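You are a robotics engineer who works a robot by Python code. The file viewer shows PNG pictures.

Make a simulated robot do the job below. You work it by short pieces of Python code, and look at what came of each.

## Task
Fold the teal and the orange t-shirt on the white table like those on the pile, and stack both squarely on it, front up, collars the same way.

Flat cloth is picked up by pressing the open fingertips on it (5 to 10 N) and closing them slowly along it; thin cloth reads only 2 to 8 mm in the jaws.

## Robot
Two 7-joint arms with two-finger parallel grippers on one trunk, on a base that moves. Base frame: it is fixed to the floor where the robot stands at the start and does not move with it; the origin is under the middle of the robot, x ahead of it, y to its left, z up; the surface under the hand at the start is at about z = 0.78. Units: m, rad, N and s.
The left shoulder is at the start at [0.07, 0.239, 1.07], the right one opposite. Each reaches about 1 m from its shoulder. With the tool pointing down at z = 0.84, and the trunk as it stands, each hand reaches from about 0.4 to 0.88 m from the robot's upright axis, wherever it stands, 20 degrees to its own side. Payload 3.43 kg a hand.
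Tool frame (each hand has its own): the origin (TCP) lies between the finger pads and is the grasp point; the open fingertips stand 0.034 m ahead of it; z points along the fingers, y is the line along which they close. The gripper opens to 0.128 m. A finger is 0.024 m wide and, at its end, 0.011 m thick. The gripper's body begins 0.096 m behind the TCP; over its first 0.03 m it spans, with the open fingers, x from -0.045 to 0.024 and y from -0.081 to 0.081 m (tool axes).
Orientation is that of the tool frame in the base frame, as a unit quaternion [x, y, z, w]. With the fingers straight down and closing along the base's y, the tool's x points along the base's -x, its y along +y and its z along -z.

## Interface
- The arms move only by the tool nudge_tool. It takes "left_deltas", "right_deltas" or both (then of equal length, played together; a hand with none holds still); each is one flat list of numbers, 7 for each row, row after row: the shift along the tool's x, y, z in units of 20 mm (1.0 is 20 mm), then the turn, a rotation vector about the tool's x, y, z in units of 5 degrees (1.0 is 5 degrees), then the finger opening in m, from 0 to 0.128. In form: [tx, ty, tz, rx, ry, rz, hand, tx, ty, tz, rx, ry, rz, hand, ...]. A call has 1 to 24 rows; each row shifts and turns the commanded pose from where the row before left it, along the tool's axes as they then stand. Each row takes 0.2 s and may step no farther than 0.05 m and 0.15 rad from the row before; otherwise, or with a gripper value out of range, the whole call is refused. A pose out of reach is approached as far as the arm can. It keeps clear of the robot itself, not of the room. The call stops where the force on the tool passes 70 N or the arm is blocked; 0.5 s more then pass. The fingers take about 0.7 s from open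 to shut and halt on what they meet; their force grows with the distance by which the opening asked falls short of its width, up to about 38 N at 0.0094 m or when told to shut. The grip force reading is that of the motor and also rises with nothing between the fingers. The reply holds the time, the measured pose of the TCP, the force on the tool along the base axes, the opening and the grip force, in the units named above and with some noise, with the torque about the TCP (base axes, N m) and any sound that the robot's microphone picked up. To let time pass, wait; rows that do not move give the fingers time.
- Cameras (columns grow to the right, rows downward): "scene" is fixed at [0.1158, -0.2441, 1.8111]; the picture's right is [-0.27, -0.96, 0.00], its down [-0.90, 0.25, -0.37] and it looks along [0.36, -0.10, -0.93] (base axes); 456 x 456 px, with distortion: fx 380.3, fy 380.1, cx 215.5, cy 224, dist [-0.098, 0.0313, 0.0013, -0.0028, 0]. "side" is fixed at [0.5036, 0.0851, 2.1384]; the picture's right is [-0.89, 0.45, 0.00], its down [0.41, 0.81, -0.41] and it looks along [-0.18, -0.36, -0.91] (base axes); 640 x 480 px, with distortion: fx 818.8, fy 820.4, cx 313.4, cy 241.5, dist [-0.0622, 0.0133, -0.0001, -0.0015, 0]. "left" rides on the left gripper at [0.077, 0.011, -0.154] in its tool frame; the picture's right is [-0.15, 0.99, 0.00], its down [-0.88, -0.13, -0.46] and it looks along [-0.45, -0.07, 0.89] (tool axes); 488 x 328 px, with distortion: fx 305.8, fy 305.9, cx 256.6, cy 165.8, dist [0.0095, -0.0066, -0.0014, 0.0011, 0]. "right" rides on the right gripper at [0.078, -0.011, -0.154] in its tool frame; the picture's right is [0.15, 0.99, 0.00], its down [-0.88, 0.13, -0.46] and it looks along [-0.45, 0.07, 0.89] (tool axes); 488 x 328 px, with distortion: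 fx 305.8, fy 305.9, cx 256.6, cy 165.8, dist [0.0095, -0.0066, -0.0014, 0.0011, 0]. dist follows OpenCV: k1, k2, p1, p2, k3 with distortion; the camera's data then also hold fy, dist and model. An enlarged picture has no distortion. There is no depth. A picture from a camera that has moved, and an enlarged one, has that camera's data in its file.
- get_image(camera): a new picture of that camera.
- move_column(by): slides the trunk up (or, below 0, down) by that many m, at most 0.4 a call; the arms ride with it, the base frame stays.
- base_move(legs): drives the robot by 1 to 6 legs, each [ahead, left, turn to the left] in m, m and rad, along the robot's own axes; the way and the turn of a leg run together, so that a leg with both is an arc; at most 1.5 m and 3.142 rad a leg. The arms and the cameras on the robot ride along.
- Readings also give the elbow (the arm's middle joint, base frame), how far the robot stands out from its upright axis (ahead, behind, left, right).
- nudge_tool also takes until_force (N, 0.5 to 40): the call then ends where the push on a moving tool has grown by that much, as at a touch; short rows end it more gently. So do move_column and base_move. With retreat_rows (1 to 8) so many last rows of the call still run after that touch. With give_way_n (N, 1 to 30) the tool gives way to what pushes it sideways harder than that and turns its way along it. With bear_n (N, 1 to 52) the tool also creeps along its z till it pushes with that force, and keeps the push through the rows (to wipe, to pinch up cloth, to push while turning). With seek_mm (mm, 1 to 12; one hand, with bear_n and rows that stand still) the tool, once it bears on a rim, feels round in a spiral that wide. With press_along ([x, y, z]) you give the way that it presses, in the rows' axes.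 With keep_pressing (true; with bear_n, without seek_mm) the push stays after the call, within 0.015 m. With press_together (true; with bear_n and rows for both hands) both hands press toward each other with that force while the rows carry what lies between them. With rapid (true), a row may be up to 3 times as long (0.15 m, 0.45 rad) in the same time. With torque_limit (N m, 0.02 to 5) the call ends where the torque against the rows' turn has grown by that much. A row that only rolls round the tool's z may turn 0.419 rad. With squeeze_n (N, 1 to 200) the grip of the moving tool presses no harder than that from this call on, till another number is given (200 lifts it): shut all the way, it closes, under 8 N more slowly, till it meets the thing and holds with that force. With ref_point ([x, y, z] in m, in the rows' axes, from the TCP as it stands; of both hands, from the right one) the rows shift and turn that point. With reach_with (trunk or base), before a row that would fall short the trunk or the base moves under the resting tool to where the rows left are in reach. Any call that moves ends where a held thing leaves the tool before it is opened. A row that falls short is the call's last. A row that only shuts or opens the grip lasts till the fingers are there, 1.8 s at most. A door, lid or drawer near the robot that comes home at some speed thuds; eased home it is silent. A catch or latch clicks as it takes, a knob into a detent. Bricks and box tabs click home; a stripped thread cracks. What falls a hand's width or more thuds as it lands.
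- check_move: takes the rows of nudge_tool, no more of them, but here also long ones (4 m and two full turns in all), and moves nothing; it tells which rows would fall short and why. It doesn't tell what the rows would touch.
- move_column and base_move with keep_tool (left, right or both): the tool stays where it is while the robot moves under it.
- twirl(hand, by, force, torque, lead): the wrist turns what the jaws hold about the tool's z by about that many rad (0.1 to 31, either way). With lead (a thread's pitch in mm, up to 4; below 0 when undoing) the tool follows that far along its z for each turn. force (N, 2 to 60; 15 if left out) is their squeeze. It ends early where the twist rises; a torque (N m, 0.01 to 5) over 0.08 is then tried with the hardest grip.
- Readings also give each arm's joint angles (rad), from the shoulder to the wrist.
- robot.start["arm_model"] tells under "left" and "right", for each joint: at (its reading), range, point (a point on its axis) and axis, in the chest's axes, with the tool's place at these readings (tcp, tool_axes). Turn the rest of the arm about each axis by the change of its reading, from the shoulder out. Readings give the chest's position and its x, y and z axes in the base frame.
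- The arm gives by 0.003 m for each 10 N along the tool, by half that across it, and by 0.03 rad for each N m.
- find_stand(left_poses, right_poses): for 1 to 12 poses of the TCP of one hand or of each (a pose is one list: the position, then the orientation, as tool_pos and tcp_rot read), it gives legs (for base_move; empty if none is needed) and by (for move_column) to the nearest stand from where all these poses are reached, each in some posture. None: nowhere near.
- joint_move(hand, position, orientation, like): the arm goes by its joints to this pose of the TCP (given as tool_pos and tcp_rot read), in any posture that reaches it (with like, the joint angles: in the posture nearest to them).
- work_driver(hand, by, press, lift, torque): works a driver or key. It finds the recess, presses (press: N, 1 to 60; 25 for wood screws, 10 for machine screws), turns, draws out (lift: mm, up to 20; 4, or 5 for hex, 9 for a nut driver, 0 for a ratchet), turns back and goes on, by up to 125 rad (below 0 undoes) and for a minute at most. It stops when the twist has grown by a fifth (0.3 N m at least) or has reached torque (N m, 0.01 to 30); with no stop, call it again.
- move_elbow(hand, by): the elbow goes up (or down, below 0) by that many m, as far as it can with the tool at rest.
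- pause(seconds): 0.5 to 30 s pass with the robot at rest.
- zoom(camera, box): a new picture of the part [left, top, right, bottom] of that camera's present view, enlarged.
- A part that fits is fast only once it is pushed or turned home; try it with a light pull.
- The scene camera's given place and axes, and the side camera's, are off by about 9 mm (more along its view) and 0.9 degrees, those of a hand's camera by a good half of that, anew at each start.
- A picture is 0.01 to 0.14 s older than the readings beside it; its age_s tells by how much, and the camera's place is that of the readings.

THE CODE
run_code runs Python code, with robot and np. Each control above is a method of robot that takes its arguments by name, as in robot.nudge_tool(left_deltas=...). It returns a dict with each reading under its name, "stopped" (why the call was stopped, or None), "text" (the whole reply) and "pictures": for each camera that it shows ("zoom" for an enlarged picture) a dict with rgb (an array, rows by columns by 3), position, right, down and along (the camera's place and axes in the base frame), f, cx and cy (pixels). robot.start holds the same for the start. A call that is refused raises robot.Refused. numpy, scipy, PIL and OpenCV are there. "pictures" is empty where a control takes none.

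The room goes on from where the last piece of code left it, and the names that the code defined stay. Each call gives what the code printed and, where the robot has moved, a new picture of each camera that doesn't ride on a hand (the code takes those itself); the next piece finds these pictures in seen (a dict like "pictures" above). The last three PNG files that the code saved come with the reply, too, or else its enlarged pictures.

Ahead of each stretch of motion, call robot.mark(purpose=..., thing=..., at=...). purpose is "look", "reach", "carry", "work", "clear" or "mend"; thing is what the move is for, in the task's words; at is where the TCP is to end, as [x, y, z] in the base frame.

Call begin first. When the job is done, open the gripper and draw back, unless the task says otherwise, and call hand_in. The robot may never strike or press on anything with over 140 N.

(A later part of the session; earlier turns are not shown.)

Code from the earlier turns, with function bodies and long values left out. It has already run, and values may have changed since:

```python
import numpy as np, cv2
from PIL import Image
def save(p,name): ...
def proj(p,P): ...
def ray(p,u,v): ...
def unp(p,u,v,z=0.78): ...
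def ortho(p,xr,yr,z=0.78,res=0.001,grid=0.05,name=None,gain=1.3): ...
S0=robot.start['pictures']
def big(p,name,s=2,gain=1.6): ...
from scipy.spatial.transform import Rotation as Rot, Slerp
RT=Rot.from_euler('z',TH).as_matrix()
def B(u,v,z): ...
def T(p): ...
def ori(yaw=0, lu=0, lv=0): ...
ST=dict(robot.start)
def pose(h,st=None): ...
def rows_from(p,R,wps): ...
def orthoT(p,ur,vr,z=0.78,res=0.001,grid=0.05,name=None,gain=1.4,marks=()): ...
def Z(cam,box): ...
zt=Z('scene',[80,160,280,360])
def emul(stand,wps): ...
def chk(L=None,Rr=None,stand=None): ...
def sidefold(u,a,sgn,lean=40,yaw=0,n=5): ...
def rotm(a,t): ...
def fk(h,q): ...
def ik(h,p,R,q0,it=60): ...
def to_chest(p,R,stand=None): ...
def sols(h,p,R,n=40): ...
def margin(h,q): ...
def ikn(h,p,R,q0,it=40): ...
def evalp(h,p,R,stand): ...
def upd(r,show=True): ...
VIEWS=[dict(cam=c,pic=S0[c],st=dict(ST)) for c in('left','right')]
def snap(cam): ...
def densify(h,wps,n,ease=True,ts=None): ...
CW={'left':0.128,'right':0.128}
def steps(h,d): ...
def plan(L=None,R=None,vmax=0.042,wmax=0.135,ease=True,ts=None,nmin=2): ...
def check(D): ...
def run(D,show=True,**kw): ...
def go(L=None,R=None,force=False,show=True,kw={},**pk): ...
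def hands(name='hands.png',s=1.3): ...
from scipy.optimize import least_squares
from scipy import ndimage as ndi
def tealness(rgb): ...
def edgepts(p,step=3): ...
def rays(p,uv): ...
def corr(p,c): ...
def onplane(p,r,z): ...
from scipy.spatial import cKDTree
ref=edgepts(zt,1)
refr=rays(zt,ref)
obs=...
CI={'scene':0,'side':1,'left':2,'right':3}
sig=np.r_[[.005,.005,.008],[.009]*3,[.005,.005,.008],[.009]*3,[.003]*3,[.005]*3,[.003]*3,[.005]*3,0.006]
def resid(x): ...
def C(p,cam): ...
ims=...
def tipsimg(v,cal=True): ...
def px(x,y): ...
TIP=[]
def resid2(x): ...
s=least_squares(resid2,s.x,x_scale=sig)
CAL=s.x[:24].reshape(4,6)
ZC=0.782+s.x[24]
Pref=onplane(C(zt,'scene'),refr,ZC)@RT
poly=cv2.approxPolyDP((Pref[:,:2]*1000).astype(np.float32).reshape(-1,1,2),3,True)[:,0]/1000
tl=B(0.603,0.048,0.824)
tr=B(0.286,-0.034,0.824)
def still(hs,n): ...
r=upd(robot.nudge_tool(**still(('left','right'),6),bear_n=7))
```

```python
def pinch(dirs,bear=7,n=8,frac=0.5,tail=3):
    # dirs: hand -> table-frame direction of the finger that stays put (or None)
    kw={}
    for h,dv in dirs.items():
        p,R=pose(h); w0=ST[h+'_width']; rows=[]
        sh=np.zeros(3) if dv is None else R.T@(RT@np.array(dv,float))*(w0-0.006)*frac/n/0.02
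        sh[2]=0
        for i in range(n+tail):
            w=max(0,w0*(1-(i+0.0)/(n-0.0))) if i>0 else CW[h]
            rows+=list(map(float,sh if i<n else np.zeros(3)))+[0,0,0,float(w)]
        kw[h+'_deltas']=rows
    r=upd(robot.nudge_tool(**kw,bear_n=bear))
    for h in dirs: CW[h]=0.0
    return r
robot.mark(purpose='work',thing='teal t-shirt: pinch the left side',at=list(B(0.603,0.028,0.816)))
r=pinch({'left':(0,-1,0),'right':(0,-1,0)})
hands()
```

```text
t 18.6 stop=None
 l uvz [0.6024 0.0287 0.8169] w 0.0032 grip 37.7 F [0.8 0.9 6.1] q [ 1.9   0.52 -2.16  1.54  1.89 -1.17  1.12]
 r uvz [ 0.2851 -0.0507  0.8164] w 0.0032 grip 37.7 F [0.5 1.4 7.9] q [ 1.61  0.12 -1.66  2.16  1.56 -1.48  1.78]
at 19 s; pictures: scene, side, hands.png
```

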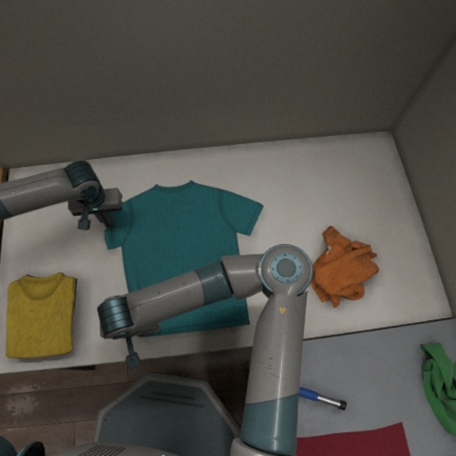

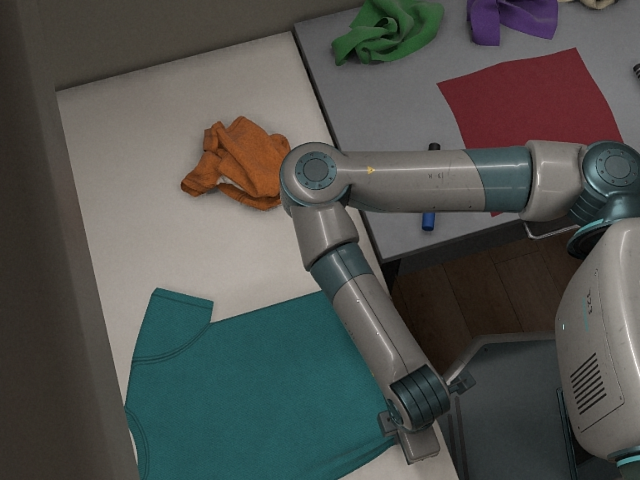

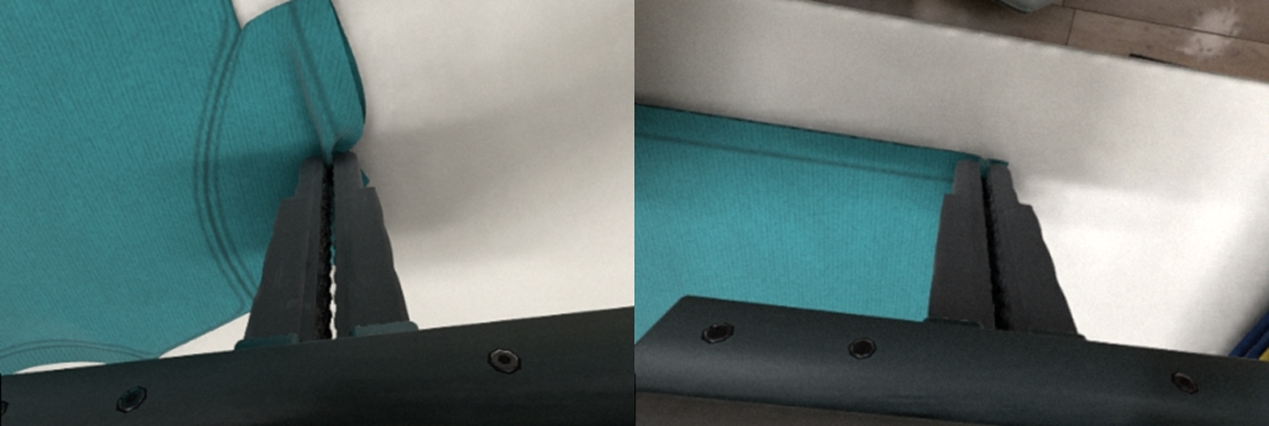

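```python
def tp(u,v,z,R,w=0.0): return (B(u,v,z)-0.034*R[:,2],R,w)
def tip(h):
    p,R=pose(h); return T(p+0.034*R[:,2])
def outline(p,z=0.782):
    return onplane(p,rays(p,edgepts(p,1)),z)@RT
P=outline(C(Z('scene',[80,160,280,360]),'scene'))
for u0 in(0.28,0.45,0.5,0.6):
    m=np.abs(P[:,0]-u0)<0.006
    if m.any(): print(u0,P[m,1].min(),P[m,1].max())
def arc(u,v0,vf,a0,a1,lean,n=6,hf=0.95,lu=0,zend=0.797,yaw=0,over=0.0):
    r=abs(v0-vf); sg=np.sign(v0-vf); w=[]
    for t in np.linspace(a0,a1,n+1)[1:]:
        z=0.783+hf*r*np.sin(np.pi*t)+(zend-0.783)*min(1,t*1.2)**2
        w.append(tp(u,vf+sg*r*np.cos(np.pi*t)-sg*over*t**3,z,ori(yaw,lu*t,-sg*lean*min(1,t*1.15))))
    return w
VF=-0.080
sl0,h0=tip('left'),tip('right')
Lw=arc(sl0[0],sl0[1]-0.002,VF,0,1,45,12,lu=-12); Rw=arc(h0[0],h0[1]-0.002,VF,0,1,52,12)
D=plan(Lw,Rw,vmax=0.025,ts=np.linspace(0,1,13)[1:]); print(len(D['left']),check(D))
```

```text
0.45 -0.009389361907186568 -0.007827331676485747
0.5 -0.3343595794428814 -0.002968741503524298
0.6 -0.4254755831492053 -0.41912236025151073
19 left hand would fall short: row 15, 16, 19 (row 15: joint 2 at its end (1 is at the shoulder); short by 0.015 m and 0.035 rad; no clear posture reaches the last pose from here; it does with the base 0.071 m ahead and -0.071 to the left; it does with the tool turned by [-0.506, 0.122, -0.105] rad about the base axes; with reach_with the robot looks for a place from which the rows are in reach)
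at 19 s; pictures: scene, side, 050_zoom.png
```

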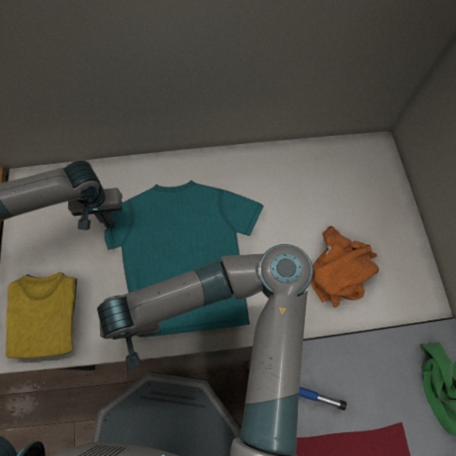

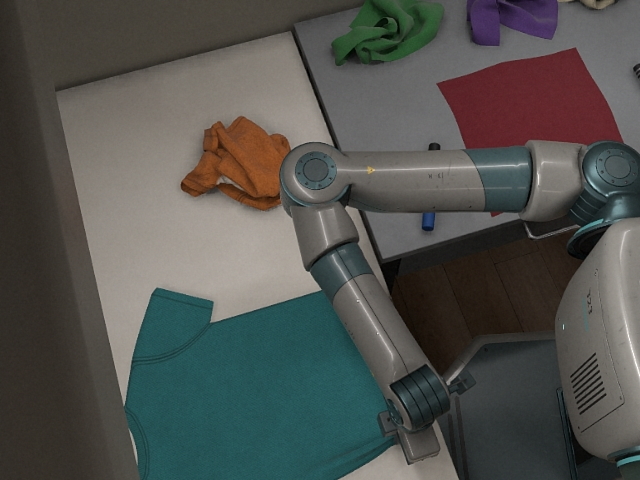

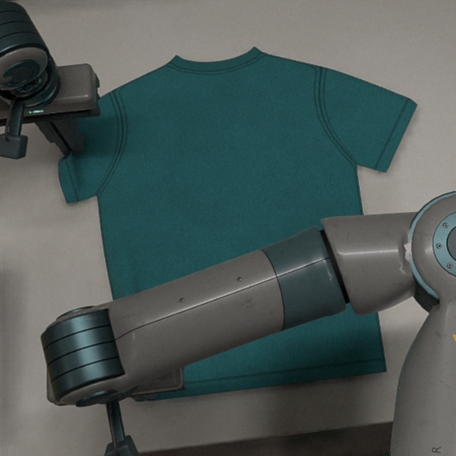

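```python
VF=-0.077
Lw=arc(sl0[0],sl0[1]-0.002,VF,0,1,35,12,lu=-18); Rw=arc(h0[0],h0[1]-0.002,VF,0,1,52,12)
D=plan(Lw,Rw,vmax=0.025,ts=np.linspace(0,1,13)[1:]); print(len(D['left']),check(D))
robot.mark(purpose='work',thing='teal t-shirt: fold the left side in',at=list(Lw[-1][0]))
go(Lw[:7],Rw[:7],vmax=0.022,ts=np.linspace(0,1,8)[1:])
hands()
big(Z('scene',[70,160,270,360]),'a.png',1.6,1.5)
```

```text
18 every row is in reach
t 22.4 stop=None
 l uvz [ 0.5965 -0.1176  0.912 ] w 0.0032 grip 37.9 F [ 0.7 -0.5  0.9] q [ 2.    0.   -2.2   1.21  1.91 -1.53  1.25]
 r uvz [ 0.2849 -0.1027  0.8368] w 0.0032 grip 38.2 F [1.7 0.3 0.2] q [ 1.37  0.62 -1.46  2.32  1.53 -1.07  1.42]
  off left [ 0.     -0.0003 -0.0037] 0.2
  off right [-0.0003 -0.     -0.0031] 0.4
at 23 s; pictures: scene, side, hands.png, a.png
```

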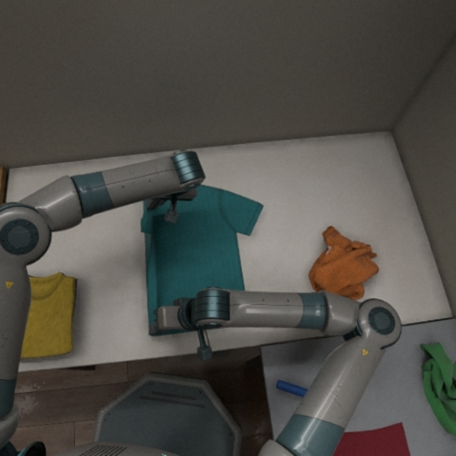

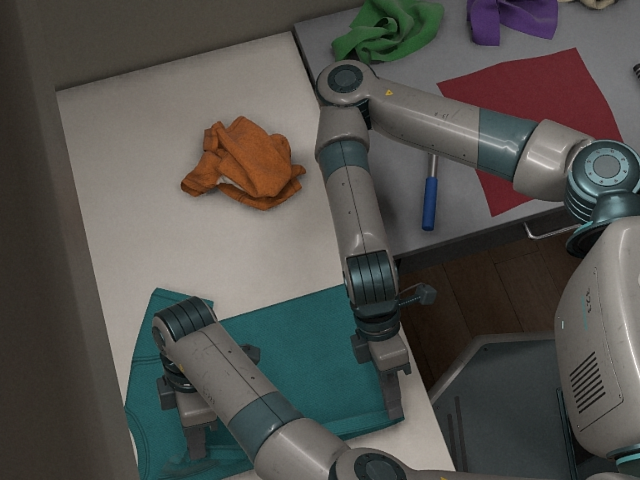

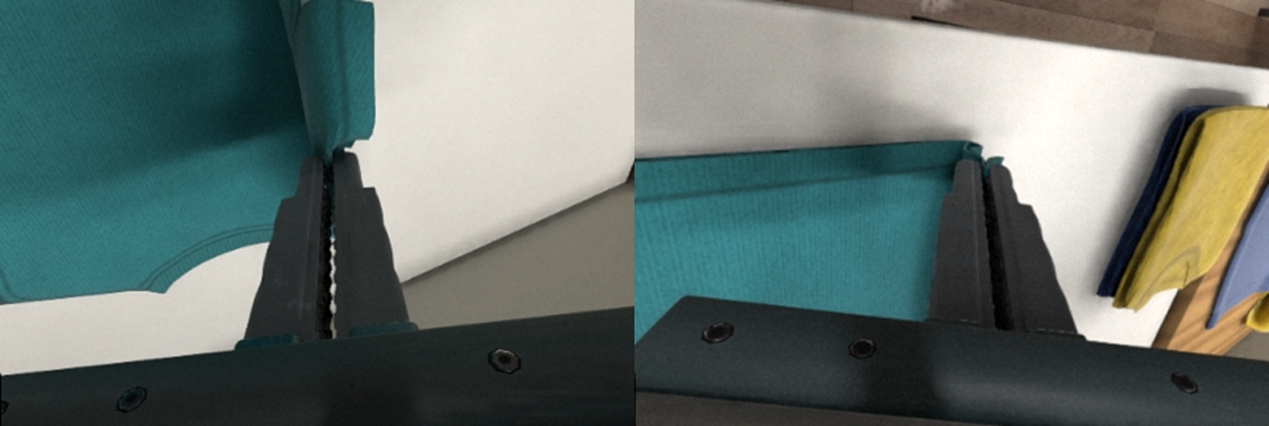

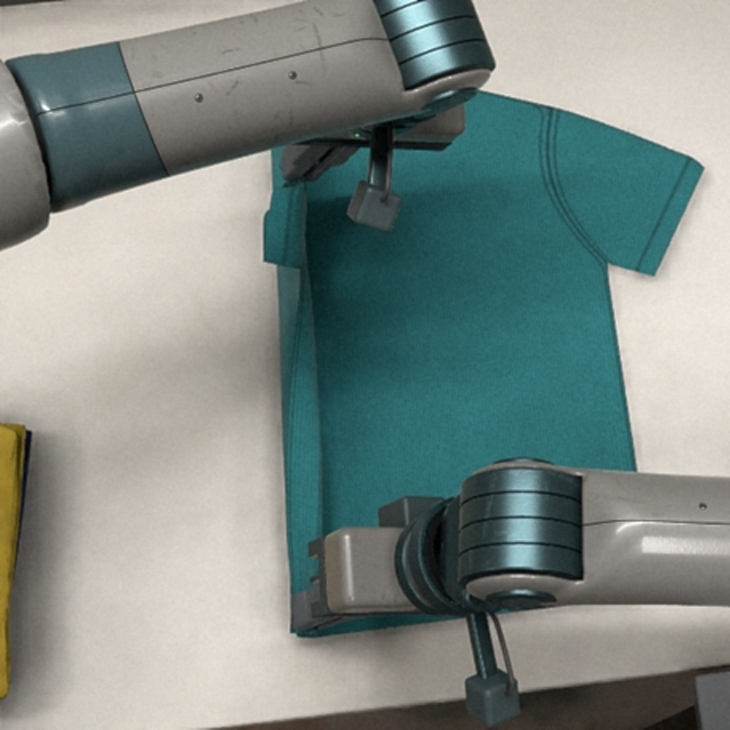

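```python
go(Lw[7:],Rw[7:],vmax=0.03,ts=np.linspace(0,1,6)[1:])
hands()
big(Z('scene',[90,160,290,360]),'a.png',1.6,1.5)
big(Z('side',[120,280,440,480]),'b.png',1.5,1.5)
```

```text
t 24.7 stop=None
 l uvz [ 0.5923 -0.2003  0.8226] w 0.0032 grip 37.6 F [ 1.2 -0.8  1.8] q [ 1.7  -0.29 -2.15  0.81  1.61 -1.72  1.26]
 r uvz [ 0.2848 -0.1288  0.8182] w 0.0032 grip 37.8 F [3.1 0.3 0.9] q [ 1.16  0.81 -1.39  2.28  1.69 -0.83  1.03]
at 25 s; pictures: scene, side, hands.png, a.png, b.png
```

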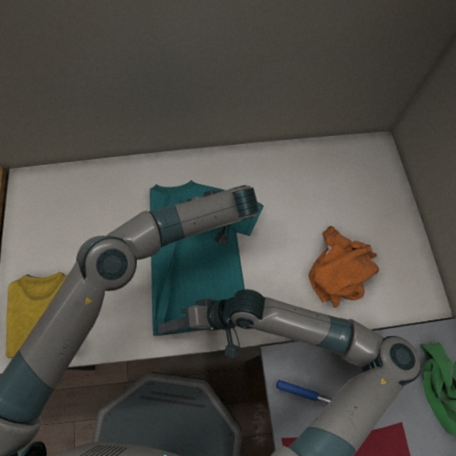

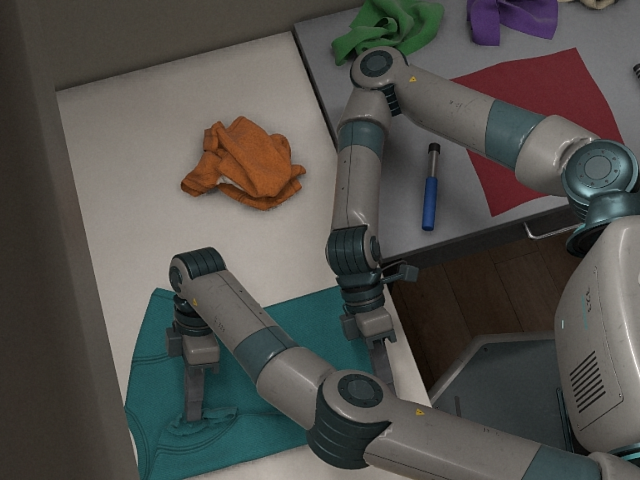

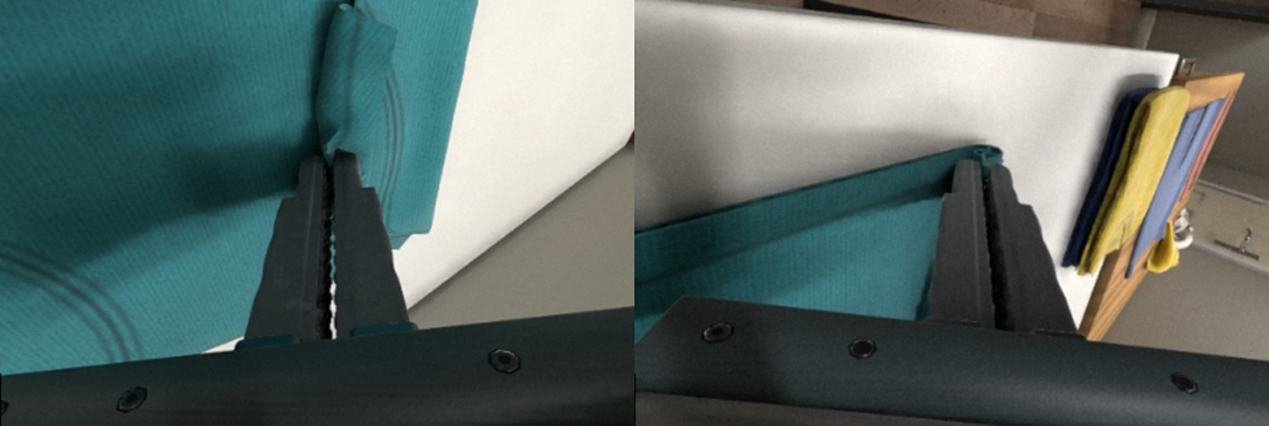

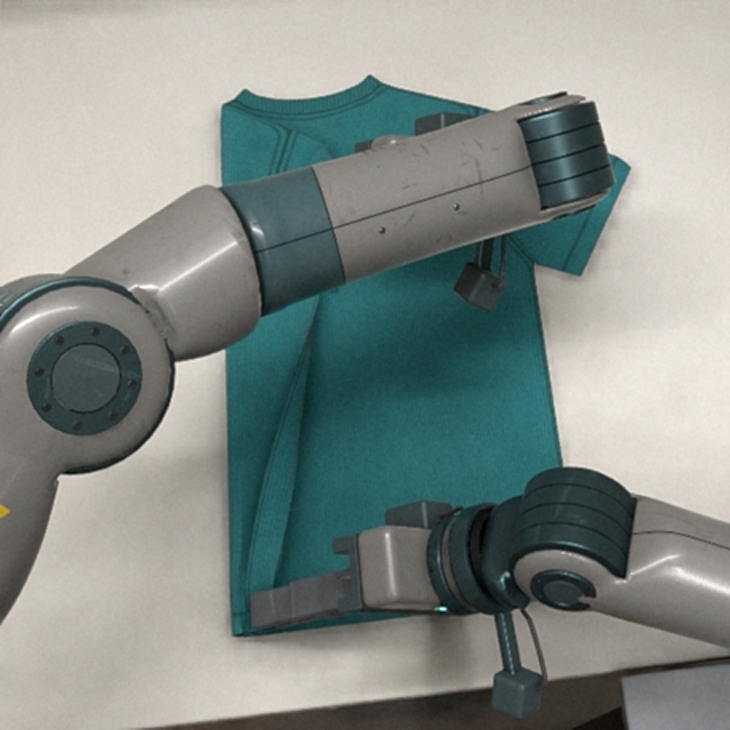

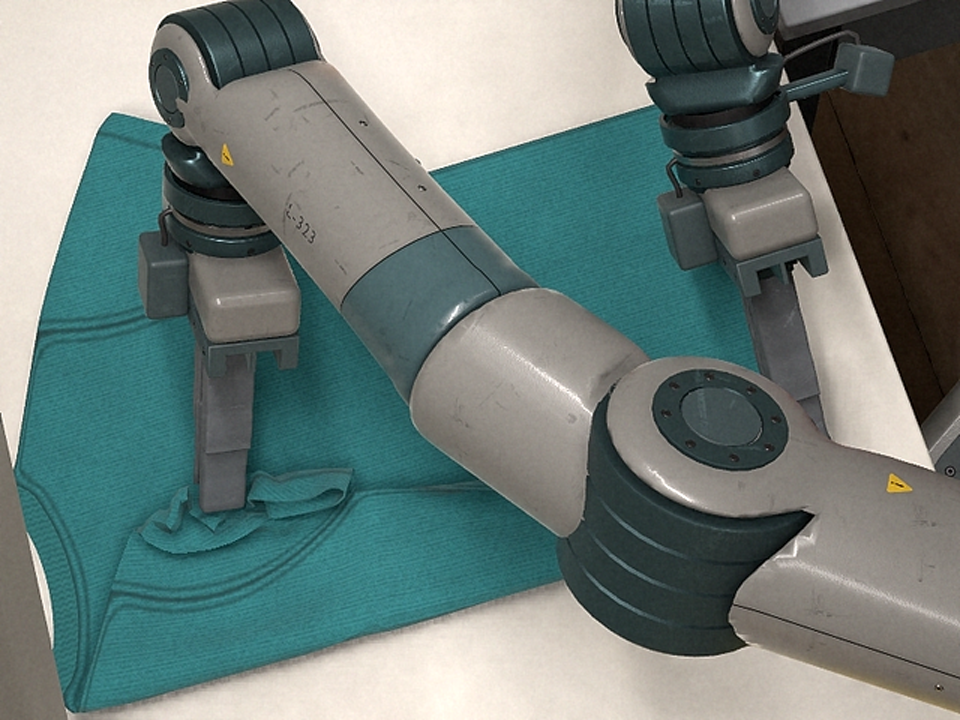

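```python
def table(name='t.png',ur=(0.18,0.8),vr=(-0.5,0.15),z=0.785,res=0.0008,cam='scene',marks=()):
    p=seen[cam] if cam in seen else S0[cam]
    cs=proj(S0[cam],np.array([B(u,v,z) for u in ur for v in vr])); H,W=S0[cam]['rgb'].shape[:2]
    box=[max(0,cs[:,0].min()),max(0,cs[:,1].min()),min(W,cs[:,0].max()),min(H,cs[:,1].max())]
    zz=C(Z(cam,box),cam); orthoT(zz,ur,vr,z=z,res=res,name=name,marks=marks); return zz
zz=table(marks=[tip('left'),tip('right')]); P=outline(zz)
for u0 in(0.29,0.35,0.4,0.45,0.65,0.69):
    m=np.abs(P[:,0]-u0)<0.006
    if m.any(): print(u0,P[m,1].min(),P[m,1].max())
print(tip('left'),tip('right'))
```

```text
0.29 -0.07730946509713385 -0.07701691860050822
0.35 -0.07928492502655915 -0.07866552393051751
0.4 -0.33440135774216173 -0.33408523766712256
0.45 -0.3343883356435595 -0.08264338132113914
0.65 -0.08931282494427459 -0.08899607941517587
0.69 -0.29297312130900943 -0.09025159315363995
[ 0.60214933 -0.18119839  0.79626643] [ 0.28472096 -0.10195885  0.79731089]
at 25 s; pictures: t.png
```

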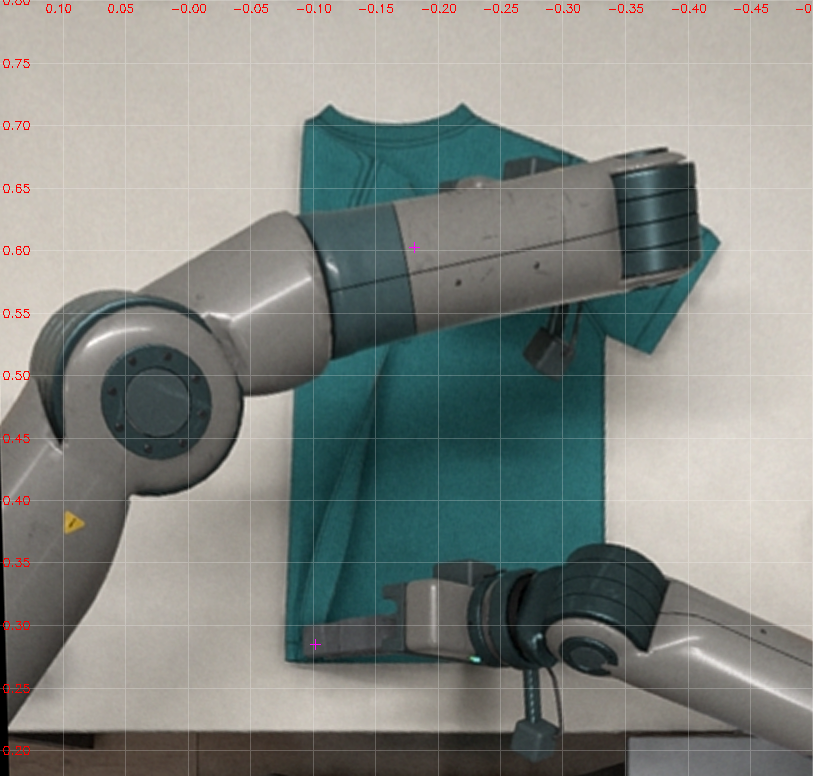

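```python
Rl=pose('left')[1]
go(L=[tp(0.602,-0.160,0.808,Rl)],vmax=0.008)
zz=table(marks=[tip('left'),tip('right')]); P=outline(zz)
for u0 in(0.29,0.35,0.4,0.45,0.65,0.69):
    m=np.abs(P[:,0]-u0)<0.006
    if m.any(): print(u0,P[m,1].min(),P[m,1].max())
big(Z('side',[120,340,330,480]),'b.png',1.5,1.5)
```

```text
t 25.9 stop=None
 l uvz [ 0.5924 -0.1789  0.8346] w 0.0032 grip 37.7 F [ 1.4 -0.7  1.6] q [ 1.74 -0.22 -2.13  0.93  1.62 -1.72  1.31]
 r uvz [ 0.2848 -0.1284  0.8183] w 0.0032 grip 38.1 F [2.7 0.  0.5] q [ 1.16  0.81 -1.39  2.28  1.69 -0.83  1.03]
0.29 -0.07691333020430745 -0.07650220925355325
0.35 -0.07890913429686641 -0.07861527420822959
0.4 -0.3344059289481309 -0.07960188991981383
0.45 -0.3343883356435595 -0.08165792471133757
0.69 -0.28531138564647596 -0.0898326414644537
at 26 s; pictures: scene, side, t.png, b.png
```

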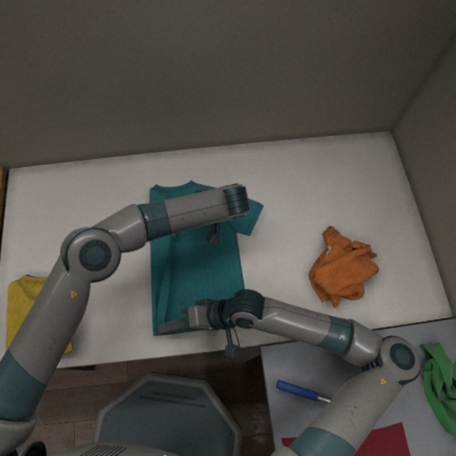

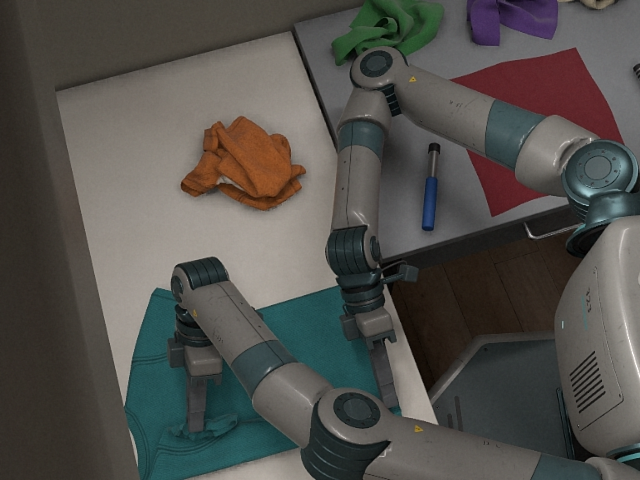

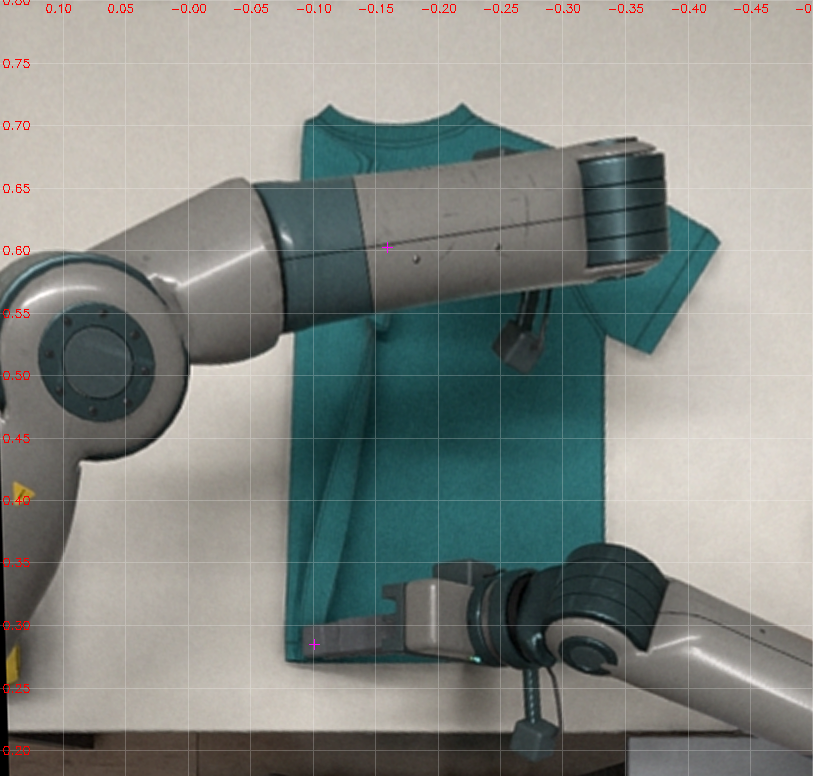

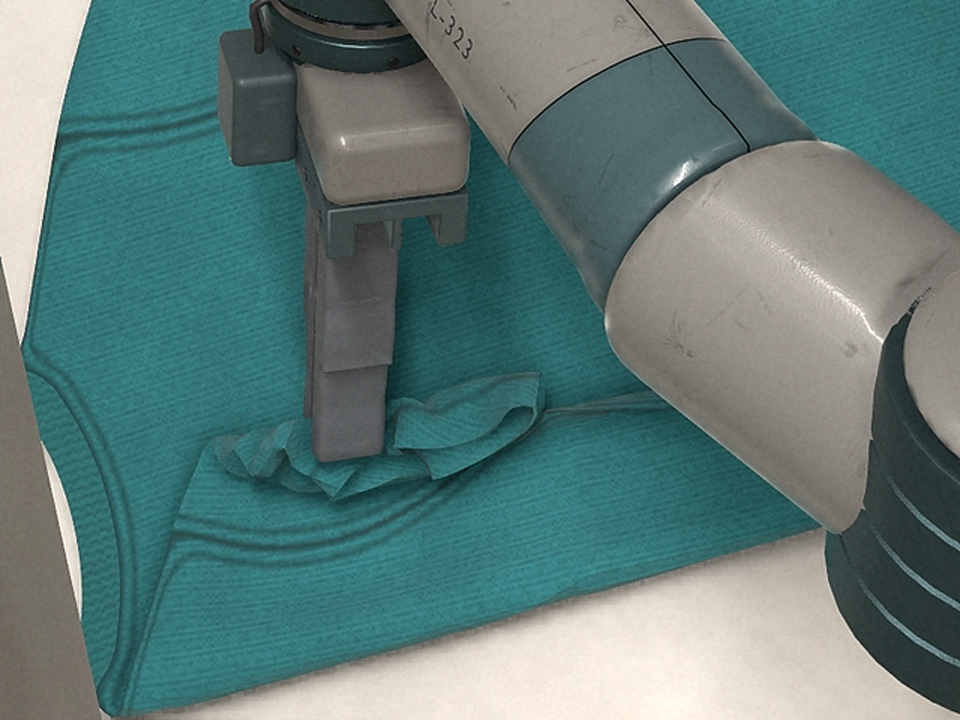

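```python
Rr=pose('right')[1]
go(L=[tp(0.602,-0.181,0.797,Rl)],R=[tp(0.285,-0.116,0.796,Rr)],vmax=0.008,show=False)
robot.mark(purpose='clear',thing='teal t-shirt',at=list(B(0.58,-0.2,0.93)))
go(L=[tp(0.602,-0.186,0.802,Rl,0.025),tp(0.59,-0.205,0.84,Rl,0.04),tp(0.54,-0.14,0.92,ori(-20,-5,-10),0.04)],
   R=[tp(0.285,-0.122,0.802,Rr,0.025),tp(0.285,-0.16,0.835,Rr,0.04),tp(0.33,-0.33,0.92,ori(20,0,-35),0.04)],ts=[0.3,0.5,1],nmin=12)
zz=table(); P=outline(zz)
for u0 in(0.29,0.35,0.4,0.45,0.65,0.69):
    m=np.abs(P[:,0]-u0)<0.006
    if m.any(): print(u0,P[m,1].min(),P[m,1].max())
hands()
```

```text
t 30.5 stop=None
 l uvz [ 0.5362 -0.1454  0.9536] w 0.0400 grip 0.1 F [ 0.8 -0.6  0. ] q [ 1.93  0.17 -1.82  1.4   1.84 -1.61  1.07]
 r uvz [ 0.3299 -0.3491  0.9494] w 0.0400 grip 0.1 F [1.7 0.8 0.3] q [ 1.45  1.04 -1.19  1.99  2.08 -1.44  0.38]
0.29 -0.3441649433878612 -0.09744812721443295
0.35 -0.09384433660562255 -0.09336917448451298
0.4 -0.34192765069681286 -0.09221637930519175
0.45 -0.3404303043497312 -0.3398663003825508
0.65 -0.376947588046132 -0.3578171862940048
0.69 -0.2978677372561634 -0.26827047449120905
at 30 s; pictures: scene, side, t.png, hands.png
```

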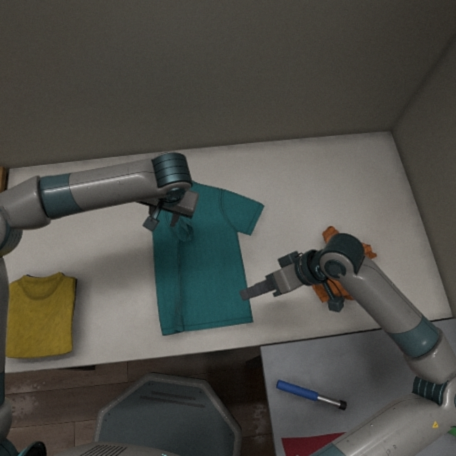

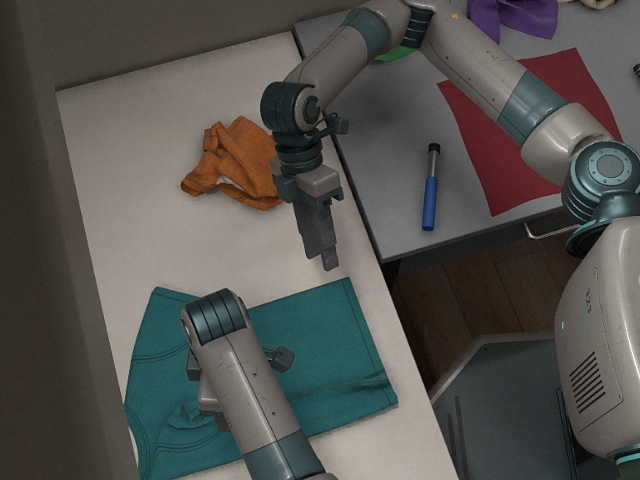

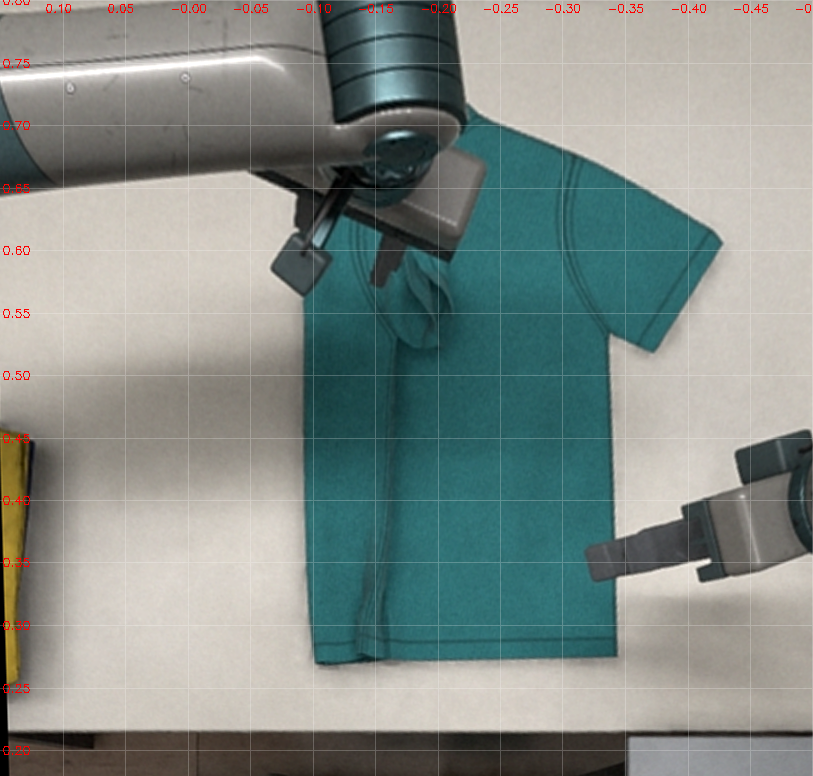

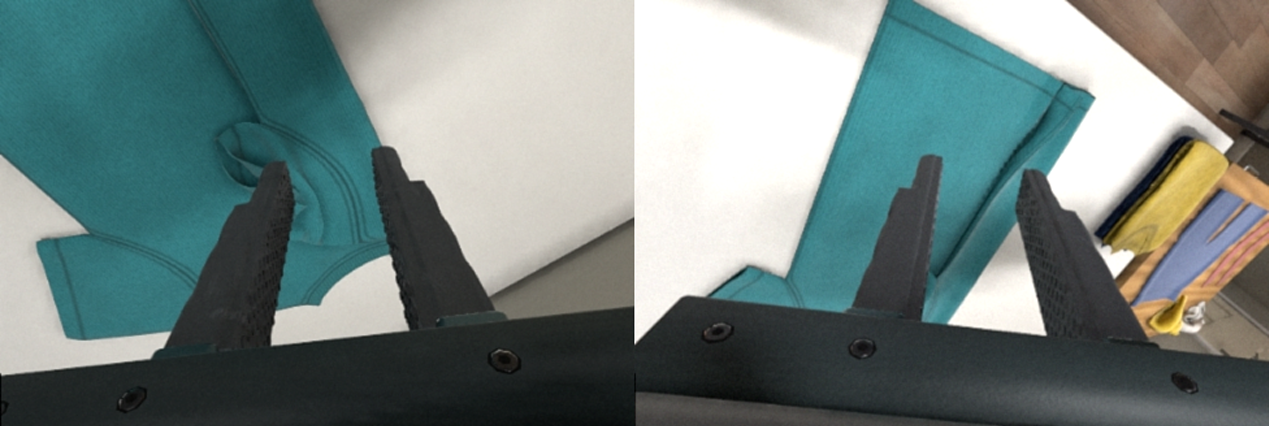

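```python
big(Z('left',[130,60,310,230]),'a.png',1.8,1.8)
big(Z('side',[130,340,410,480]),'b.png',1.7,1.6)
big(Z('scene',[140,200,240,345]),'c.png',1.8,1.8)
```

```text
at 30 s; pictures: a.png, b.png, c.png
```

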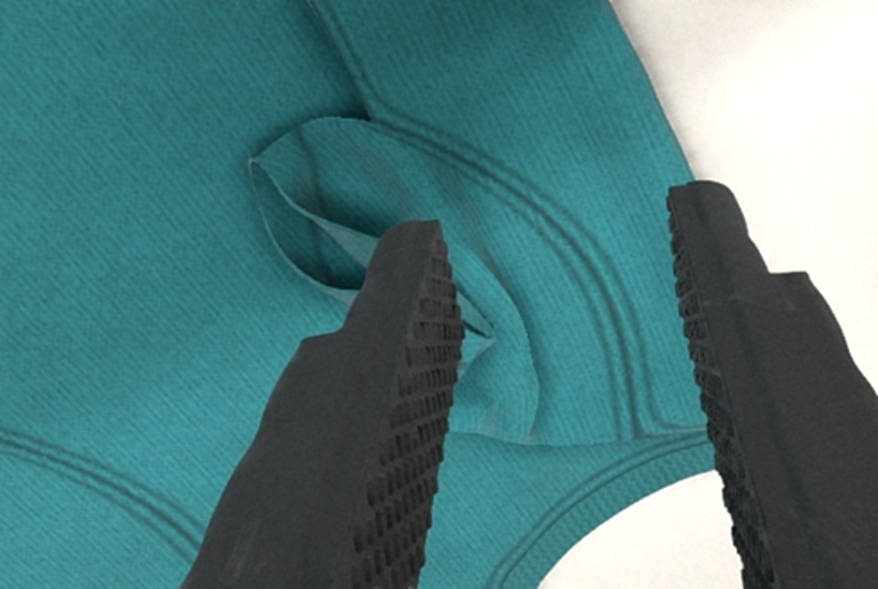

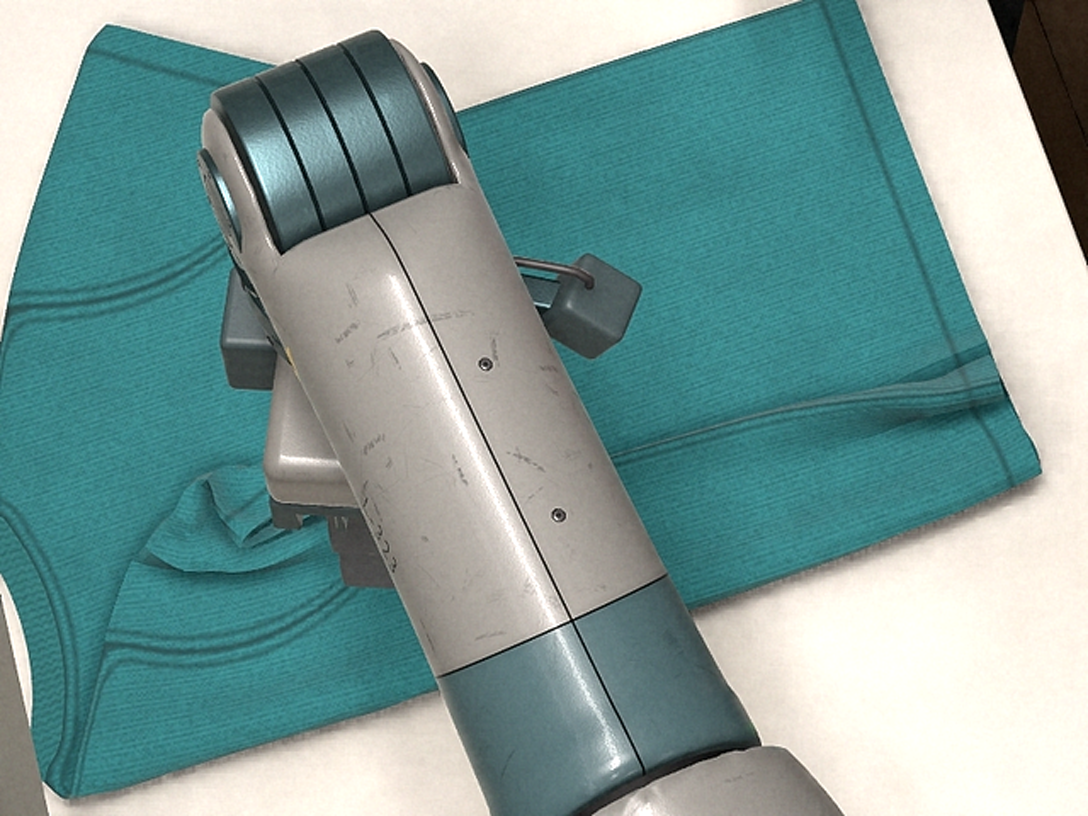

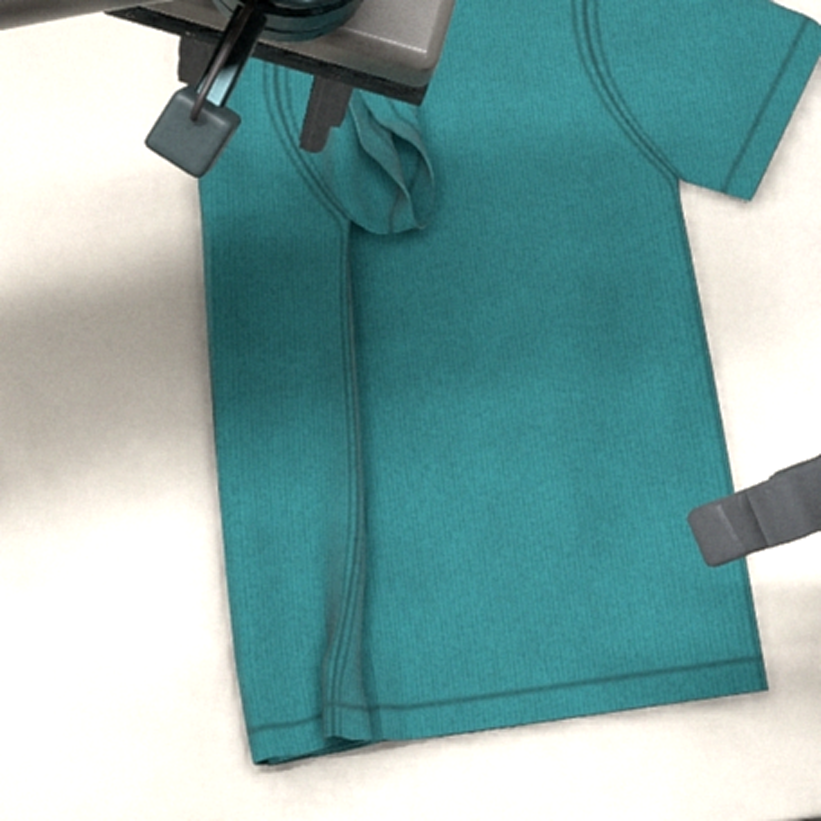

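```python
def tri(obs):
    A=np.zeros((3,3)); b=np.zeros(3); L=[]
    for p,uv in obs:
        d=ray(p,*uv); M=np.eye(3)-np.outer(d,d); A+=M; b+=M@p['position']; L.append((M,p['position']))
    x=np.linalg.solve(A,b); return np.round(T(x),4),[round(float(np.linalg.norm(M@(x-o))),4) for M,o in L]
za=C(Z('left',[130,60,310,230]),'left'); zb=C(Z('side',[130,340,410,480]),'side'); zc=C(Z('scene',[140,200,240,345]),'scene')
print('cuff tip',tri([(za,(492/1.8,338/1.8)),(zb,(245/1.7,545/1.7))]))
print('lower cuff corner',tri([(za,(252/1.8,162/1.8)),(zc,(420/1.8,229/1.8))]))
print('armpit',tri([(za,(372/1.8,120/1.8)),(zc,(348/1.8,220/1.8))]))
print('pleat',tri([(za,(530/1.8,443/1.8)),(zb,(143/1.7,552/1.7))]))
orthoT(za,(0.48,0.74),(-0.28,-0.05),z=0.79,res=0.0004,grid=0.02,name='a.png',gain=1.8)
```

```text
cuff tip (array([ 0.6022, -0.1713,  0.8028]), [0.0009, 0.0009])
lower cuff corner (array([ 0.5229, -0.2038,  0.7831]), [0.001, 0.001])
armpit (array([ 0.5302, -0.1677,  0.7866]), [0.0005, 0.0005])
pleat (array([ 0.644 , -0.1812,  0.8005]), [0.0001, 0.0001])
at 30 s; pictures: a.png
```

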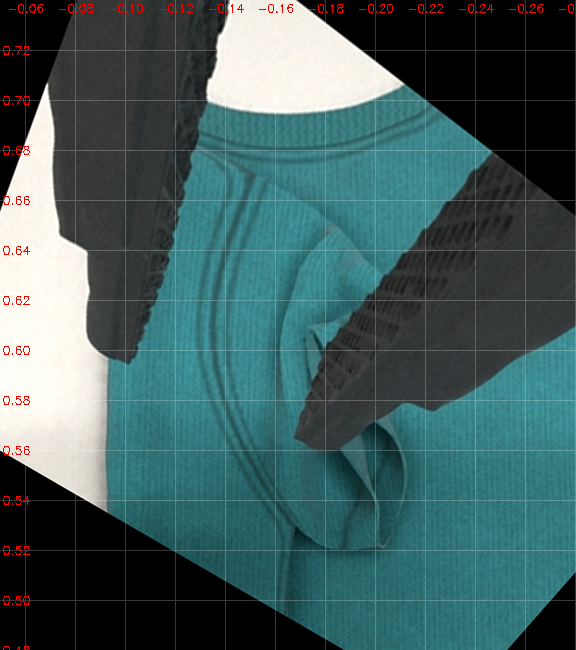

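```python
Rs=ori(-90,0,8)
robot.mark(purpose='work',thing='teal t-shirt: smooth the folded sleeve',at=list(B(0.603,-0.255,0.826)))
go(L=[tp(0.595,-0.135,0.85,ori(-80,0,5),0.03),tp(0.603,-0.140,0.7935,Rs,0.03)],R=[tp(0.5,-0.42,0.9,ori(75,0,-25),0.035),tp(0.58,-0.44,0.88,ori(90,0,-25),0.035)],ts=[0.7,1])
go(L=[tp(0.603,-0.250,0.7925,Rs,0.03)],vmax=0.014)
hands()
big(Z('side',[100,280,380,480]),'b.png',1.5,1.6)
```

```text
t 34.0 stop=None
 l uvz [ 0.6031 -0.1352  0.8265] w 0.0310 grip 0.0 F [-0.3 -0.8 -0.3] q [ 1.65  0.32 -1.72  1.32  1.72 -1.34 -0.35]
 r uvz [ 0.5813 -0.4533  0.9113] w 0.0338 grip 0.1 F [1.3 0.1 0.8] q [ 1.52  0.5  -1.18  0.81  1.73 -1.77 -1.45]
t 36.7 stop=None
 l uvz [ 0.6035 -0.2452  0.8266] w 0.0299 grip 0.0 F [-0.5 -0.3 -0.2] q [ 1.62  0.05 -1.69  0.99  1.72 -1.37 -0.39]
 r uvz [ 0.5813 -0.4537  0.9111] w 0.0338 grip 0.2 F [1.  0.1 1. ] q [ 1.52  0.5  -1.18  0.82  1.73 -1.76 -1.45]
at 37 s; pictures: scene, side, hands.png, b.png
```

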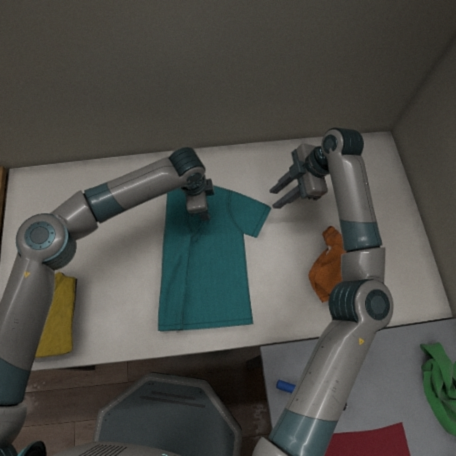

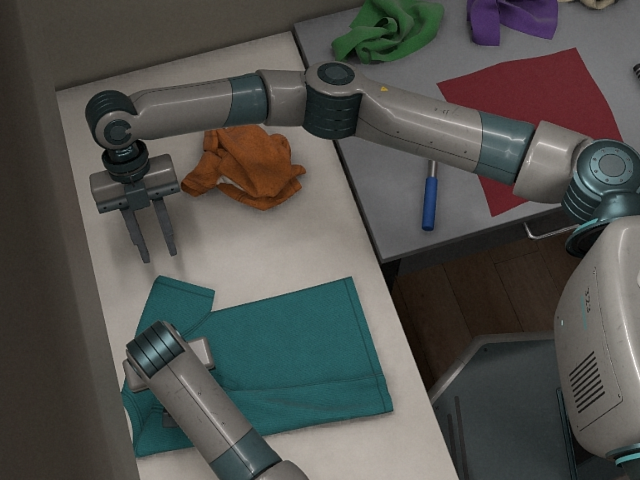

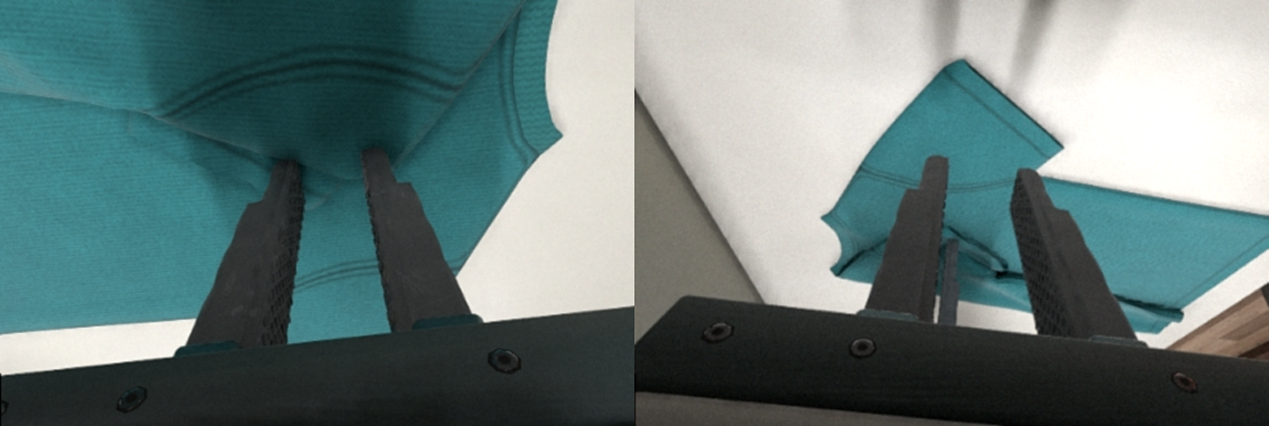

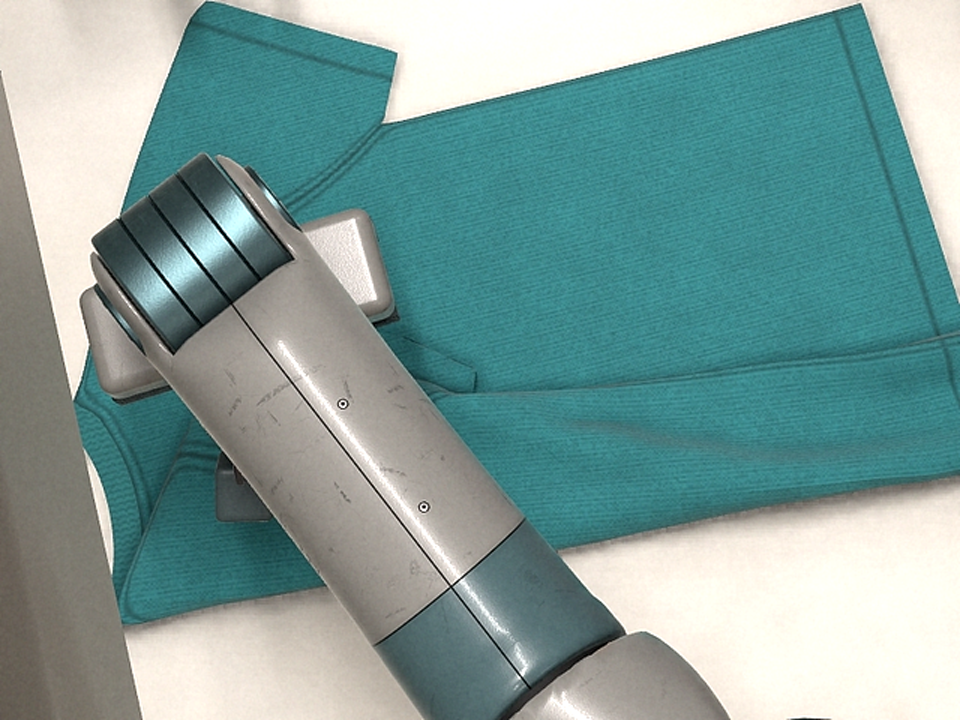

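```python
robot.mark(purpose='clear',thing='teal t-shirt',at=list(B(0.47,-0.1,0.95)))
go(L=[tp(0.603,-0.248,0.83,Rs,0.035),tp(0.58,-0.22,0.88,Rs,0.04),tp(0.52,-0.05,0.92,ori(-90,0,20),0.04)],ts=[0.35,0.55,1],nmin=9)
zz=table(); P=outline(zz)
hands()
big(Z('side',[100,280,420,480]),'b.png',1.6,1.6)
```

```text
t 39.8 stop=None
 l uvz [ 0.5205 -0.0367  0.95  ] w 0.0389 grip 0.0 F [-1.  -0.4 -0.4] q [ 1.77  0.71 -1.56  1.83  1.82 -1.31 -0.2 ]
 r uvz [ 0.5815 -0.453   0.911 ] w 0.0338 grip 0.0 F [1.  0.3 0.7] q [ 1.52  0.5  -1.18  0.81  1.73 -1.76 -1.45]
at 40 s; pictures: scene, side, t.png, hands.png, b.png
```

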